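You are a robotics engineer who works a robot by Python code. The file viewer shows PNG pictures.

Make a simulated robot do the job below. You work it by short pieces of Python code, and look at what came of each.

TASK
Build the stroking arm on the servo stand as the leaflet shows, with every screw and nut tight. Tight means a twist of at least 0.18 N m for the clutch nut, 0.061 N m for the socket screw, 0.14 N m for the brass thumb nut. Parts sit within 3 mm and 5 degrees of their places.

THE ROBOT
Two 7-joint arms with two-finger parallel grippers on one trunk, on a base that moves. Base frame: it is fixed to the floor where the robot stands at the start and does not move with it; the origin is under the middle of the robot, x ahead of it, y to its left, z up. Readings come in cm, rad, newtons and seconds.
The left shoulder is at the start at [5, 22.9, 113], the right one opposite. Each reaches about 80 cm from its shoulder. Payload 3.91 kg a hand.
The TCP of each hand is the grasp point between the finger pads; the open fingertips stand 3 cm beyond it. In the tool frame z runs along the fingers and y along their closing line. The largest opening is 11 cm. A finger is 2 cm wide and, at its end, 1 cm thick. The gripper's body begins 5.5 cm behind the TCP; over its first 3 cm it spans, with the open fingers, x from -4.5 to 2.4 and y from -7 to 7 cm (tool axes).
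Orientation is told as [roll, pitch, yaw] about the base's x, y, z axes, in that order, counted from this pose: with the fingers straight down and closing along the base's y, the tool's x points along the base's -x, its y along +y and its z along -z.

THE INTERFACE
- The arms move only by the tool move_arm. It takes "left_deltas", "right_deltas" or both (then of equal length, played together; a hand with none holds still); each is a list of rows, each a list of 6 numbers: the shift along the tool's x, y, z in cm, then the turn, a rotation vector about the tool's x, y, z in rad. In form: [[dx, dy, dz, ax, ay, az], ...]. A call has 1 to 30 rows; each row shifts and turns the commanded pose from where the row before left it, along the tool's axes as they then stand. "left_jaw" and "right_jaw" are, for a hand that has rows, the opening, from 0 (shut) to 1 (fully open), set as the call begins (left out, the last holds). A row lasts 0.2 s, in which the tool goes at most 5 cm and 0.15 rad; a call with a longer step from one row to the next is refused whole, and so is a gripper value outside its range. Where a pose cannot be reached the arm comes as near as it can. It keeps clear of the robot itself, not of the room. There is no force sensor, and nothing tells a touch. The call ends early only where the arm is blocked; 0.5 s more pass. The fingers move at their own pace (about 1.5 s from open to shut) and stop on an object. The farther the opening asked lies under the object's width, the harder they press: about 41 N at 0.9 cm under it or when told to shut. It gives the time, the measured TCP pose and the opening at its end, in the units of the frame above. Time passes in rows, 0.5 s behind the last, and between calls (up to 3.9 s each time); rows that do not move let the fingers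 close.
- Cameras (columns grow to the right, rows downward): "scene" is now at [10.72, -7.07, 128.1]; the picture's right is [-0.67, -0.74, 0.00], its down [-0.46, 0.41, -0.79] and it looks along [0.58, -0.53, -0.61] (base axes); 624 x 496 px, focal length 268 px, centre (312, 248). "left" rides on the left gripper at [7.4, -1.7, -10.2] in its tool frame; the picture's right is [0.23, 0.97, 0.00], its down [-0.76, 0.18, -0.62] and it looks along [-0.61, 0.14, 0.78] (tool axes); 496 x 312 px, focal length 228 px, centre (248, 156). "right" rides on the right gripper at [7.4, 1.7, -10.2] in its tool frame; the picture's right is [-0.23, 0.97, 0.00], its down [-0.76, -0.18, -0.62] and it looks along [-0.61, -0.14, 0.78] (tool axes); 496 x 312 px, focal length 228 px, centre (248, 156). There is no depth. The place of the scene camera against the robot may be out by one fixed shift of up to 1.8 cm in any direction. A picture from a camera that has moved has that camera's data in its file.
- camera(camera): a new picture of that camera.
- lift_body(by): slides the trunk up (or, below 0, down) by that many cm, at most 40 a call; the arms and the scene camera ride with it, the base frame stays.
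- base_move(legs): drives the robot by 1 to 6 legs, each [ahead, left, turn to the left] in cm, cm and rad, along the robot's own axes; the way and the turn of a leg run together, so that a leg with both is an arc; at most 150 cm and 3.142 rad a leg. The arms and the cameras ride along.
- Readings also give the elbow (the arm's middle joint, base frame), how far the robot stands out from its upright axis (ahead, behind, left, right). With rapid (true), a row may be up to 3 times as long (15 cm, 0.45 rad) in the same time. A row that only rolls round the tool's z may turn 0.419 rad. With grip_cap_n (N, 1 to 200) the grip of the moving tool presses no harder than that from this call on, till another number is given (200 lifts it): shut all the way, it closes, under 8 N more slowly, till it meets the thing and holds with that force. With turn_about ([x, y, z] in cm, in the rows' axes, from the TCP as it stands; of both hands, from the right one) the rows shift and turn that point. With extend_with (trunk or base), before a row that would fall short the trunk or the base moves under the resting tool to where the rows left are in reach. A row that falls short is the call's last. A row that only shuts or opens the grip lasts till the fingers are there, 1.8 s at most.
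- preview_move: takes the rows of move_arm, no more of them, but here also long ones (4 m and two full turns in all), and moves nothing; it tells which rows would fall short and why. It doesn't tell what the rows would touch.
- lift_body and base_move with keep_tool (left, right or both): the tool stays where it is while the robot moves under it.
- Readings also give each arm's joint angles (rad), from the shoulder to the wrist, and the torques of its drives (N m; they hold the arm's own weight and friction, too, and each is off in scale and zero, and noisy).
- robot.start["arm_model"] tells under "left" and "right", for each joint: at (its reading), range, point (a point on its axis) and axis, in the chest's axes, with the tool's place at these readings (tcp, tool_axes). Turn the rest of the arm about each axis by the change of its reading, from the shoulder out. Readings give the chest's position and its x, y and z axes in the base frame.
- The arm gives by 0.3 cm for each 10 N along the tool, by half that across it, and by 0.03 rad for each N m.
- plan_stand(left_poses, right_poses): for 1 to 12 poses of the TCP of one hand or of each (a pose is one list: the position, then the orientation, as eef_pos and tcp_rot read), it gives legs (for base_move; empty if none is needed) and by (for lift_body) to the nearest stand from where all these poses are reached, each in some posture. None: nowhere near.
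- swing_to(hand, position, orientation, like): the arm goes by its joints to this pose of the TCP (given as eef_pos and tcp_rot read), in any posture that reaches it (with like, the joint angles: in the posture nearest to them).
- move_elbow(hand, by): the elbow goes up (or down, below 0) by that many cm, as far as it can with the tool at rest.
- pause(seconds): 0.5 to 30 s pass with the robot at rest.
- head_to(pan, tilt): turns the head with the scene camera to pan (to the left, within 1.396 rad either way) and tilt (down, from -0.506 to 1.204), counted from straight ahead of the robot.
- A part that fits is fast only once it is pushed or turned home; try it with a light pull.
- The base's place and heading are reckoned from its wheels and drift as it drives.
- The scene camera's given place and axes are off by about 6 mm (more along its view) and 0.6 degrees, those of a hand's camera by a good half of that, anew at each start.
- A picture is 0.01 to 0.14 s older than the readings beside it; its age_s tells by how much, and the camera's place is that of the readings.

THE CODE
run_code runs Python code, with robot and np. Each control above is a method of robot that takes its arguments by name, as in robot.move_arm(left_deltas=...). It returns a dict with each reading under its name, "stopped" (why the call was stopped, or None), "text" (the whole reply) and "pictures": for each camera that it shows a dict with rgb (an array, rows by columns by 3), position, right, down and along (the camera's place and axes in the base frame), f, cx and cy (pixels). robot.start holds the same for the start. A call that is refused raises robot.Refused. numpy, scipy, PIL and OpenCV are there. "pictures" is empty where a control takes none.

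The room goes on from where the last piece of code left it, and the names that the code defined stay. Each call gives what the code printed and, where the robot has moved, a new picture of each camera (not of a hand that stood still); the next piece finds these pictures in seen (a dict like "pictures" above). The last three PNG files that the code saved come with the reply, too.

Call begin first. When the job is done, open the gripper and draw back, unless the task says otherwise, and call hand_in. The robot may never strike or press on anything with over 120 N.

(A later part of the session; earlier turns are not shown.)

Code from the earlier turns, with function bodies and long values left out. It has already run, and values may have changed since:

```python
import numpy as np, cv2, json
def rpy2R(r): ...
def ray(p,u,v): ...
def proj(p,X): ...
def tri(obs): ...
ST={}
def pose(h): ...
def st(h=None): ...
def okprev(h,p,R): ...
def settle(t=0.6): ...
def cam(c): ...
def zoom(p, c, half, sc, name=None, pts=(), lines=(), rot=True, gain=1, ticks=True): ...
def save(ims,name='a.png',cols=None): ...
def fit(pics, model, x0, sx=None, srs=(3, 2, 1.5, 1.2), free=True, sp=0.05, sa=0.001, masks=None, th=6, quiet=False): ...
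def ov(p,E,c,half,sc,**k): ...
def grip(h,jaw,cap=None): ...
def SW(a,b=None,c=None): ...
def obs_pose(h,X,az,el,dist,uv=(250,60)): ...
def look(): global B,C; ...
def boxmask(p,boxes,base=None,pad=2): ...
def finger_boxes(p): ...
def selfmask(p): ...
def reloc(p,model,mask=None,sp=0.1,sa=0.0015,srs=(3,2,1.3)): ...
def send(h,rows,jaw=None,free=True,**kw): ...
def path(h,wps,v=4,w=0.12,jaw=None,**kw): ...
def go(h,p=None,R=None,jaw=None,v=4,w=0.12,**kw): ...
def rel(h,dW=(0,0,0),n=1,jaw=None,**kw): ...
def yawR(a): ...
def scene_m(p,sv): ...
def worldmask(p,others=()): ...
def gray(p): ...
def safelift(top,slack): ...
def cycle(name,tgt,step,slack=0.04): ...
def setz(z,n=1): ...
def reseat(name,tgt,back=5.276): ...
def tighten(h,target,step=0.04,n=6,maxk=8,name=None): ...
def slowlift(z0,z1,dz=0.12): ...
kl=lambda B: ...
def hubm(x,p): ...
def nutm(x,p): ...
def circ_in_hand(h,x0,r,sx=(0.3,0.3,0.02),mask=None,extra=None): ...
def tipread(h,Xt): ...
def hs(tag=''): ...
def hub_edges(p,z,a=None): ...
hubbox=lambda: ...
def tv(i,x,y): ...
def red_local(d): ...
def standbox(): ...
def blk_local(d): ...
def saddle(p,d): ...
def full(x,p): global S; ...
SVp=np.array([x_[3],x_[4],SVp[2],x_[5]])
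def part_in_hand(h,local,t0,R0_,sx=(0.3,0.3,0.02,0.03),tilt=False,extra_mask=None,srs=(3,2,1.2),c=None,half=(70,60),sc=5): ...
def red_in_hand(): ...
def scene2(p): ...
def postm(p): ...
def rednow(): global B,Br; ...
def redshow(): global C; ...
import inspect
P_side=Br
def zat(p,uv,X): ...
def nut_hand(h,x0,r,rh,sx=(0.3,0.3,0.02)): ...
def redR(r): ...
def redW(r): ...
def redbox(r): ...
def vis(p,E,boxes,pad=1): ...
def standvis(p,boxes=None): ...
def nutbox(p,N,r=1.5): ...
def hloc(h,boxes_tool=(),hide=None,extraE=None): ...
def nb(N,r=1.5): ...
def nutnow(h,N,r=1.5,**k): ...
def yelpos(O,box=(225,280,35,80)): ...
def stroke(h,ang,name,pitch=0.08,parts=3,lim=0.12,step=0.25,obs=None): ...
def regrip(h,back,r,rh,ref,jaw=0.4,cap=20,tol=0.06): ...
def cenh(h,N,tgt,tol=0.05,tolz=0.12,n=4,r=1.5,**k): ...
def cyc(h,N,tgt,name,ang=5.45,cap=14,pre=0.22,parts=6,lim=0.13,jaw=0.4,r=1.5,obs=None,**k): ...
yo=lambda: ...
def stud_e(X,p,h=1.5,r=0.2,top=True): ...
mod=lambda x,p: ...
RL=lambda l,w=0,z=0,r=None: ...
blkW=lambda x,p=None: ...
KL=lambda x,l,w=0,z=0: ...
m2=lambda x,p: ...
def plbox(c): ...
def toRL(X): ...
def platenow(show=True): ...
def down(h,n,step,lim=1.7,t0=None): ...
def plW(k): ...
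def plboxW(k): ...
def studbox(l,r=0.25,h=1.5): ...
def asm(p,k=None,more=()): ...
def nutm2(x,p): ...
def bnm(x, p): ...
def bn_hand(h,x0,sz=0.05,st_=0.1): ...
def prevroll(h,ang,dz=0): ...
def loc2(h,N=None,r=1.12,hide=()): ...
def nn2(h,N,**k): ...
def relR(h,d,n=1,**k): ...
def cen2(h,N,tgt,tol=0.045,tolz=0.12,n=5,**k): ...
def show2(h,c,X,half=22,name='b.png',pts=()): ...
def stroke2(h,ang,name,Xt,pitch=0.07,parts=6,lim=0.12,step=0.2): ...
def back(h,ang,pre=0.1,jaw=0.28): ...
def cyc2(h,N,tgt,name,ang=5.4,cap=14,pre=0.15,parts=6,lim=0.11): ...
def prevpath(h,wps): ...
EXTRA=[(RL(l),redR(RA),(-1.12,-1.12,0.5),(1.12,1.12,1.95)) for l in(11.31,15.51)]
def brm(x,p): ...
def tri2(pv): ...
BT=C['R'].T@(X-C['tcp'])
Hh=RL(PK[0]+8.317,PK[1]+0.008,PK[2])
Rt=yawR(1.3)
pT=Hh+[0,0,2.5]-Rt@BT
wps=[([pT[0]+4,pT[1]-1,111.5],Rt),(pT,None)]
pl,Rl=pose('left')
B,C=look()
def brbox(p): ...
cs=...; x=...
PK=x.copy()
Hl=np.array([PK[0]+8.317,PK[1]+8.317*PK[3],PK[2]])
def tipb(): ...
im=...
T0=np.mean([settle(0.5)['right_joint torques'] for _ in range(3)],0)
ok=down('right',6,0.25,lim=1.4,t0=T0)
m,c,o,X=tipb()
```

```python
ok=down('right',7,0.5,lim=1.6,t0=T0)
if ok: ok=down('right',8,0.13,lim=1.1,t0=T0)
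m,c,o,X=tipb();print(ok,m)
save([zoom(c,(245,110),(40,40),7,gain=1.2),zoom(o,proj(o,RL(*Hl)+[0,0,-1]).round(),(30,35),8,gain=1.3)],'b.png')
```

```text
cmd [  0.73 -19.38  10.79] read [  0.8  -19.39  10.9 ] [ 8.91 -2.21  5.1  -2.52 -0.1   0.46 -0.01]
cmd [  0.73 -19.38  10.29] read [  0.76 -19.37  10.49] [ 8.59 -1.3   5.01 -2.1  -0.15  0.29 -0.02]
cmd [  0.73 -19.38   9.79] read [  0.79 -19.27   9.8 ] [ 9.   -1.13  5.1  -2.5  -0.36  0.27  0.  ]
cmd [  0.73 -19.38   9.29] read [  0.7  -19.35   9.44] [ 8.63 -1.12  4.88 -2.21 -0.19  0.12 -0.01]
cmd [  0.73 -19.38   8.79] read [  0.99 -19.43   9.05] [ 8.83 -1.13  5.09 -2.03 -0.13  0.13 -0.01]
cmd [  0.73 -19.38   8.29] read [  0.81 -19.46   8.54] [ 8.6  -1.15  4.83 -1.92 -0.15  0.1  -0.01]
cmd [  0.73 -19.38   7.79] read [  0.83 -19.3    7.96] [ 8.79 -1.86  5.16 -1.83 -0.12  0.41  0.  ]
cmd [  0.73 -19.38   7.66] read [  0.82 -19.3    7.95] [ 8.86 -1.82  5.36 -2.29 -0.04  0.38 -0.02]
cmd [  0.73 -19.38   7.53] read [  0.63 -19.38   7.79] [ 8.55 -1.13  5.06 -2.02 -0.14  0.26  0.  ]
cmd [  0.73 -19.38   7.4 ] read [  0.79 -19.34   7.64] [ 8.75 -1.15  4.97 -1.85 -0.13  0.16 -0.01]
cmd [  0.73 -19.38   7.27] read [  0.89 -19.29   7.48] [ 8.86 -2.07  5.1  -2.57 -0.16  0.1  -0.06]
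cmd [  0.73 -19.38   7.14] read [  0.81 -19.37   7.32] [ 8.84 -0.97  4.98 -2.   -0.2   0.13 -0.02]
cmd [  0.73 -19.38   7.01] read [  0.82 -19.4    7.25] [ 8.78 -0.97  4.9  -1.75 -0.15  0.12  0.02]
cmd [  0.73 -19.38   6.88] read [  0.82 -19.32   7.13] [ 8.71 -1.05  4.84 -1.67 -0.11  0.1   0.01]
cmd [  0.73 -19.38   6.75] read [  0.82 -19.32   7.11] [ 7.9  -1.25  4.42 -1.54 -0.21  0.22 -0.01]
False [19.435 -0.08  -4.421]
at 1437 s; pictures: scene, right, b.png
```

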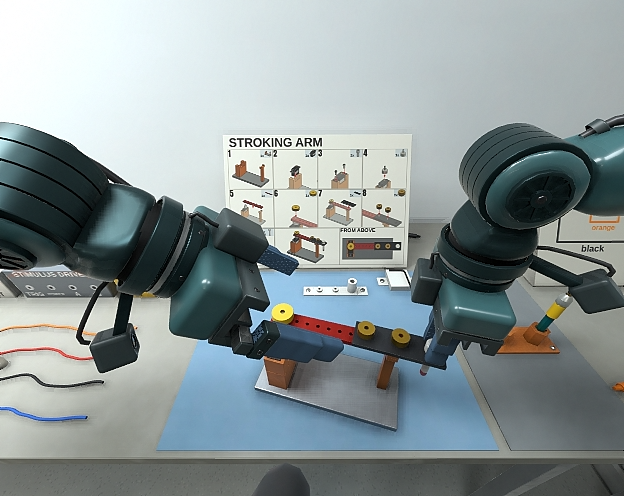

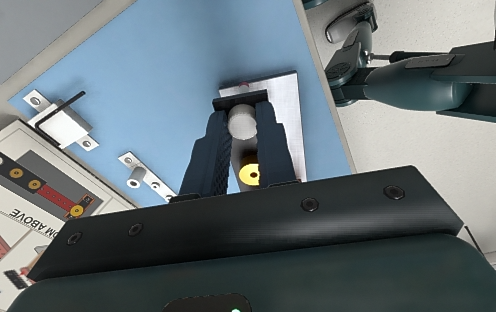

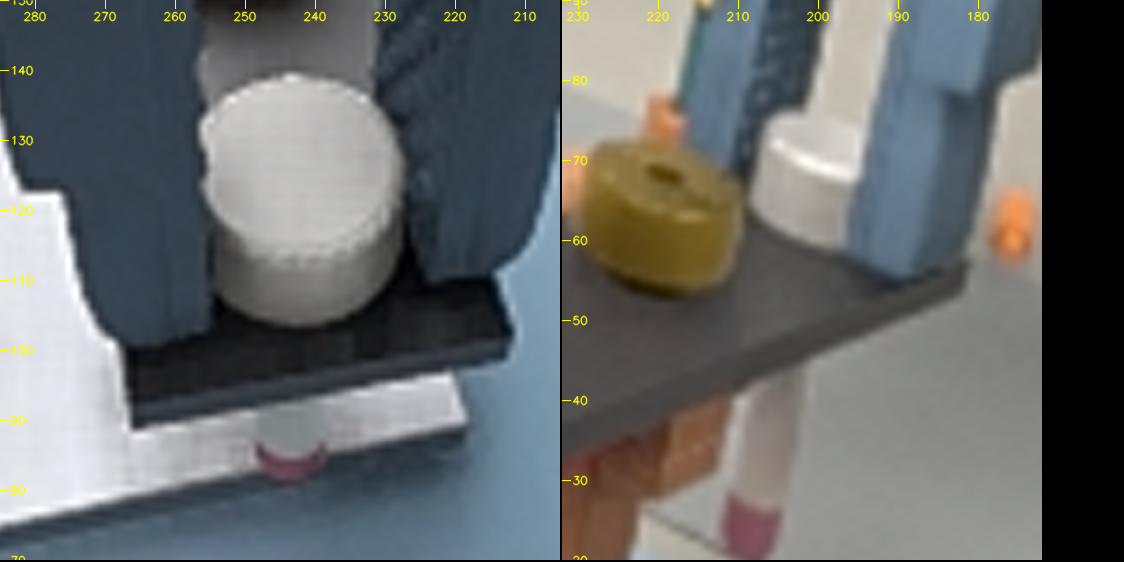

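```python
rel('right',[0,0,0.08],free=False);grip('right',0.35);settle(0.5);print(ST['right_finger_gap'])
rel('right',[0,0,7],3);settle(0.5)
F1=cam('right');B=cam('left')
pl,Rl=pose('left');go('left',pl+[1.5,8,1],None,v=2)
wps=[(RL(9.5,0,13),yawR(-0.27))];print(prevpath('right',wps))
path('right',wps,jaw=1,v=3);settle(0.5);F2=cam('right')
save([zoom(B,proj(B,RL(14,0,-1)).round(),(75,50),7,gain=1.3),zoom(F2,(248,75),(150,70),3.5,gain=1.2)],'b.png',cols=1);st()
```

```text
3.89
every row is in reach
left pos [ 48.93   9.81 109.17] rpy [-0.046 -0.843 -1.175] gap 10.99 q [1.421, 1.121, -1.021, 2.449, 1.751, -1.044, 0.173] elb [ 36.  50. 112.]
right pos [ 50.61  -5.35 110.28] rpy [ 0.003  0.004 -0.265] gap 10.99 q [2.347, 0.449, -1.873, 1.953, 2.248, -1.403, 1.602] elb [ 42. -34. 133.]
t 1445.2 chest [ 16.34   0.38 113.21]
at 1445 s; pictures: scene, right, left, b.png
```

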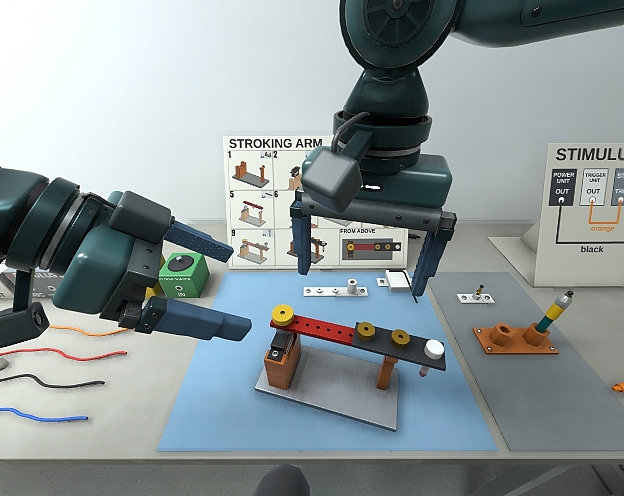

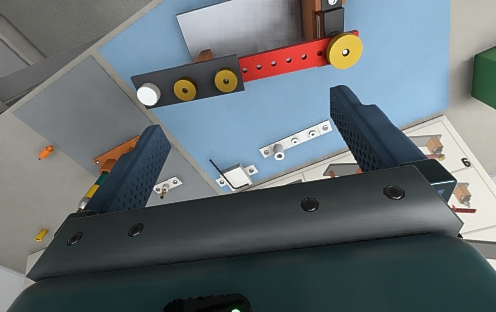

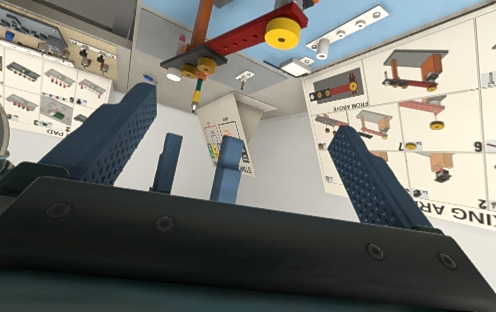

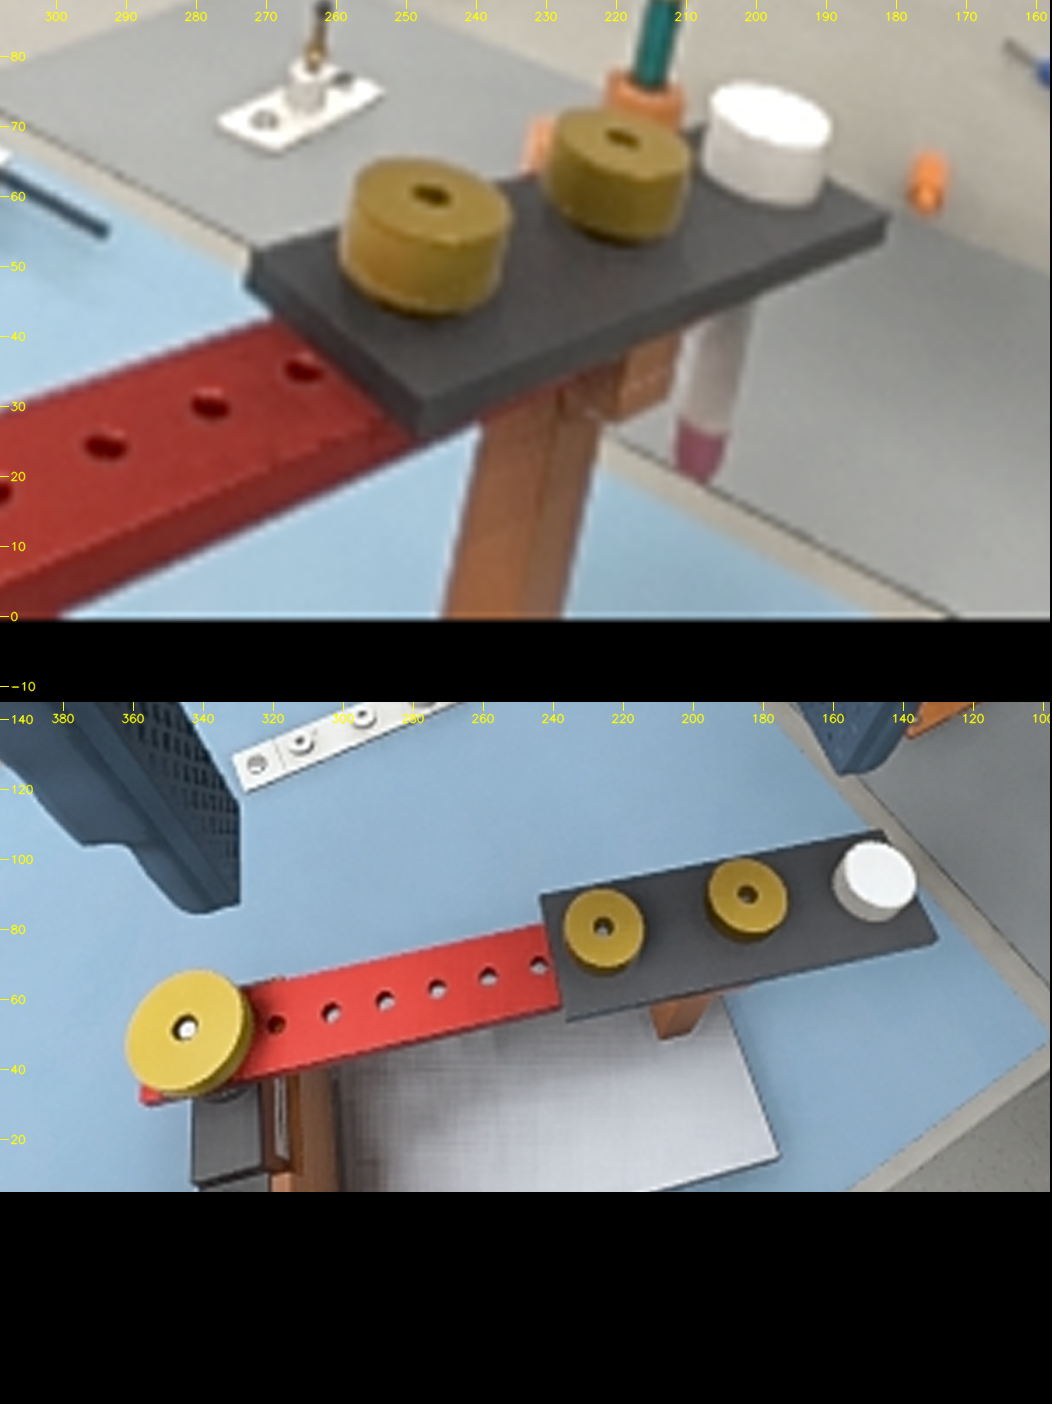

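```python
path('right',[(pose('right')[0]+[-2,-16,3],yawR(0.3))],v=3)
p,R=obs_pose('left',SW(1.05,0,2.6),-1.6,0.12,19,(250,40))
print(okprev('left',p+[0,0,3],R),okprev('left',p,R))
path('left',[(p+[0,1,4],R),(p,R)],jaw=1,v=2.5);settle(0.5)
B=cam('left');Bf=reloc(B,lambda q:scene_m(q,SVp),worldmask(B),srs=(2.5,1.5,1,0.8));print(Bf['position']-B['position'])
X=SW(1.05,0,2.6)
save([zoom(o,proj(o,X),(45,38),9,gain=1.5) for o in (P_side,Bf)],'b.png')
save([zoom(B,(445,55),(50,50),7,gain=1.0)],'c.png');st()
```

```text
(True, 'every row is in reach') (True, 'every row is in reach')
[ 0.048  0.061 -0.01 ]
left pos [ 54.44  11.23 102.07] rpy [ 0.017 -1.256 -1.675] gap 10.99 q [0.88, 1.075, -0.922, 2.028, 2.351, -0.944, -1.127] elb [ 35.  50. 104.]
right pos [ 48.71 -21.55 113.34] rpy [-0.002 -0.005  0.303] gap 10.99 q [2.389, 0.991, -1.812, 2.117, 2.176, -1.73, 0.82] elb [ 35. -47. 126.]
t 1449.6 chest [ 16.35   0.51 113.34]
at 1450 s; pictures: scene, right, left, b.png, c.png
```

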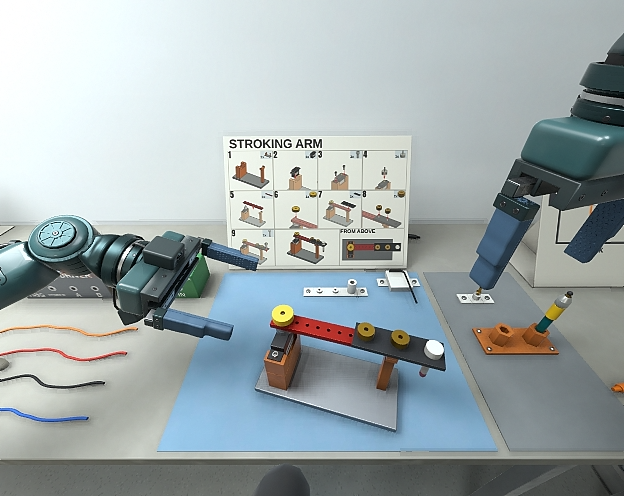

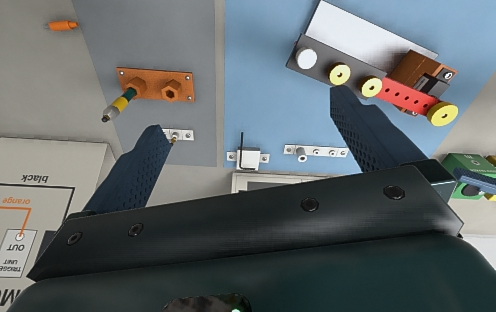

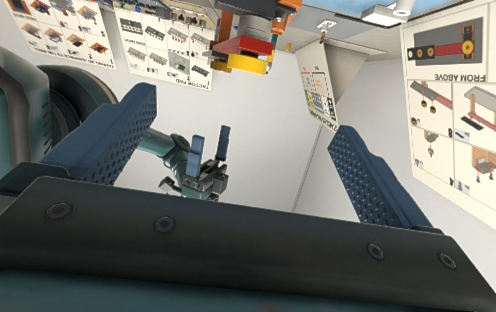

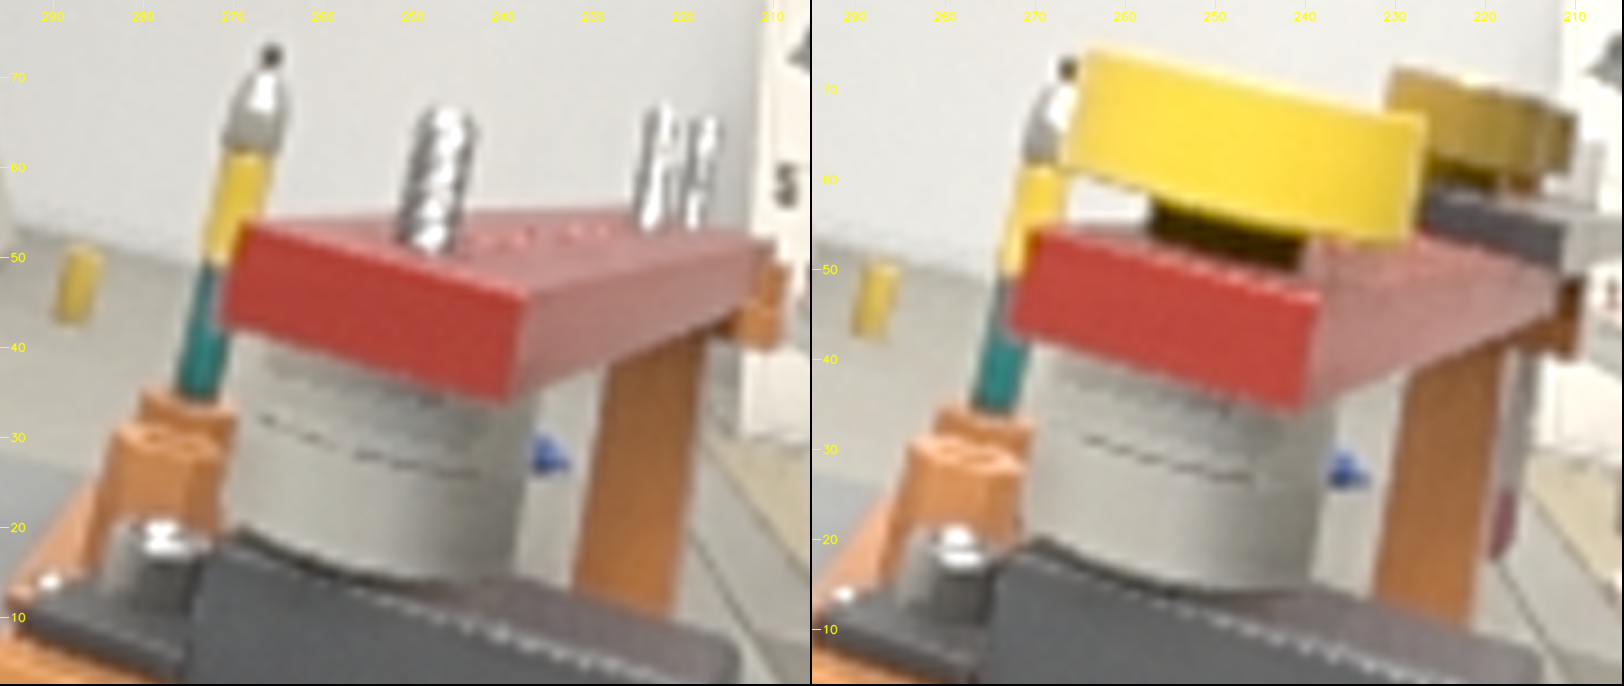

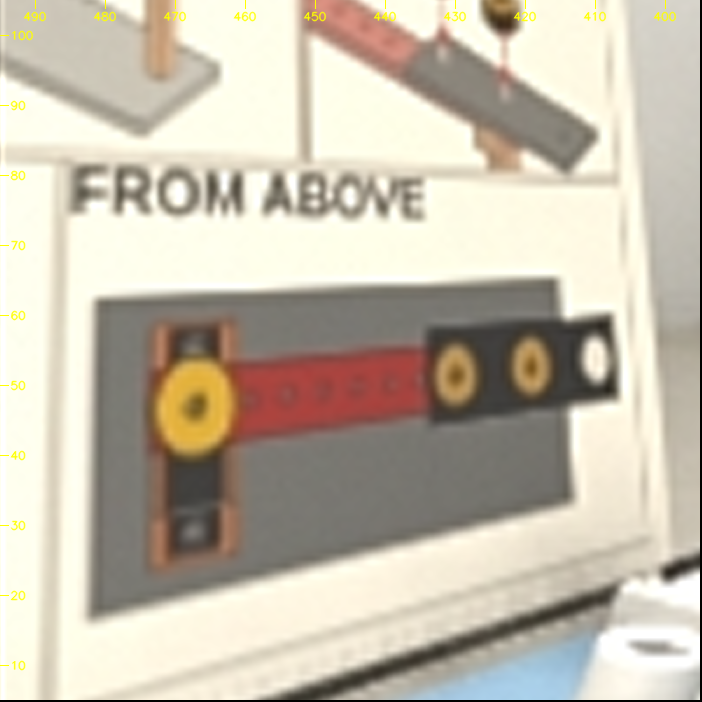

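```python
pl,Rl=pose('left')
wl=[(pl+[0,7,8],None),([48,26,114],rpy2R([0,-0.5,-1.4]))]
print(prevpath('left',wl))
wr=[([46,-32,116],yawR(0.6))];print(prevpath('right',wr))
if 'every row' in prevpath('left',wl): path('left',wl,jaw=1,v=3)
if 'every row' in prevpath('right',wr): path('right',wr,jaw=1,v=3)
settle(2)
A=cam('scene');save([zoom(A,(350,345),(125,95),4.5,ticks=False)],'b.png');st()
```

```text
every row is in reach
every row is in reach
left pos [ 48.1   26.11 113.88] rpy [ 0.001 -0.503 -1.398] gap 10.99 q [1.403, 1.342, -0.723, 2.149, 2.187, -1.698, -0.408] elb [ 30.  53. 113.]
right pos [ 46.18 -31.91 116.18] rpy [ 0.001 -0.002  0.607] gap 10.99 q [2.498, 1.286, -1.803, 2.075, 2.143, -2.009, 0.283] elb [ 28. -52. 122.]
t 1455.4 chest [ 16.37   0.47 113.34]
at 1455 s; pictures: scene, right, left, b.png
```

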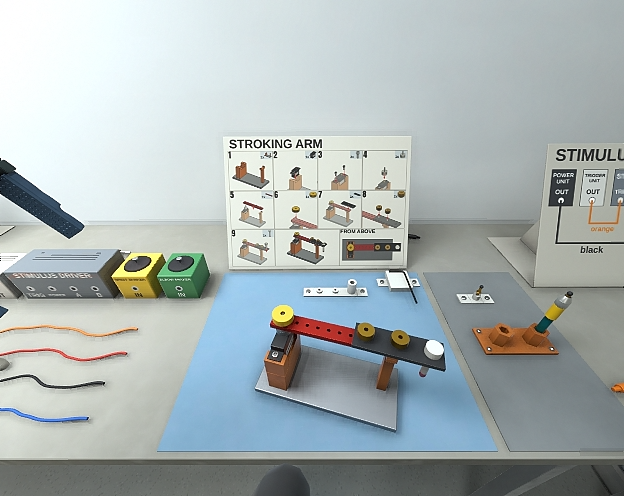

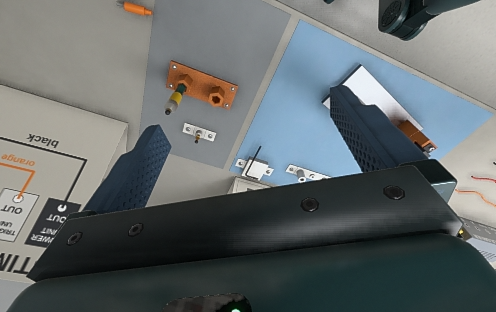

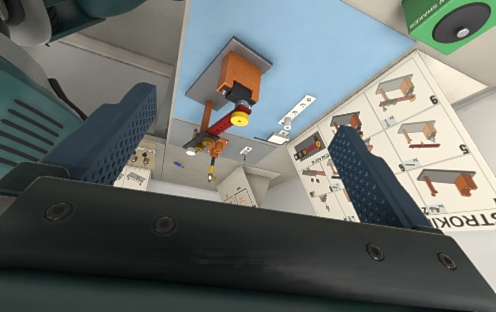

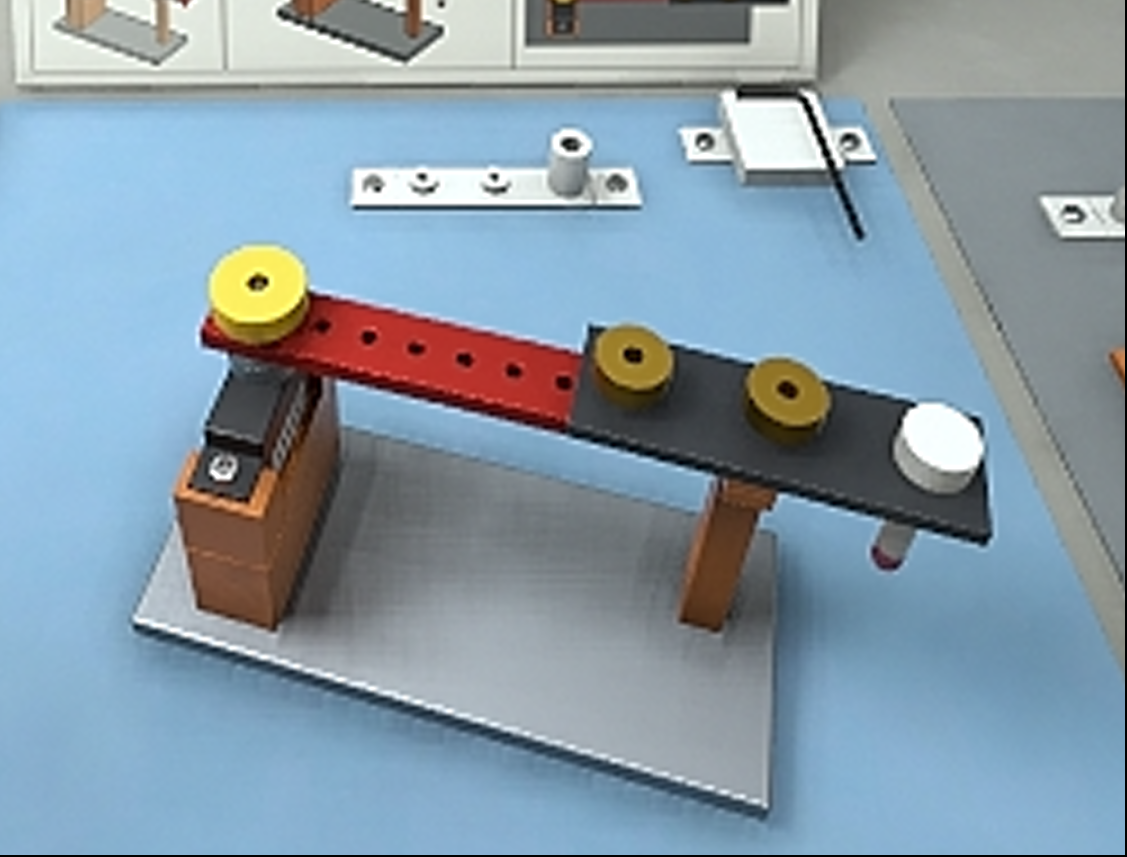

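Request:
hand_in()

```text
Handed in.
```

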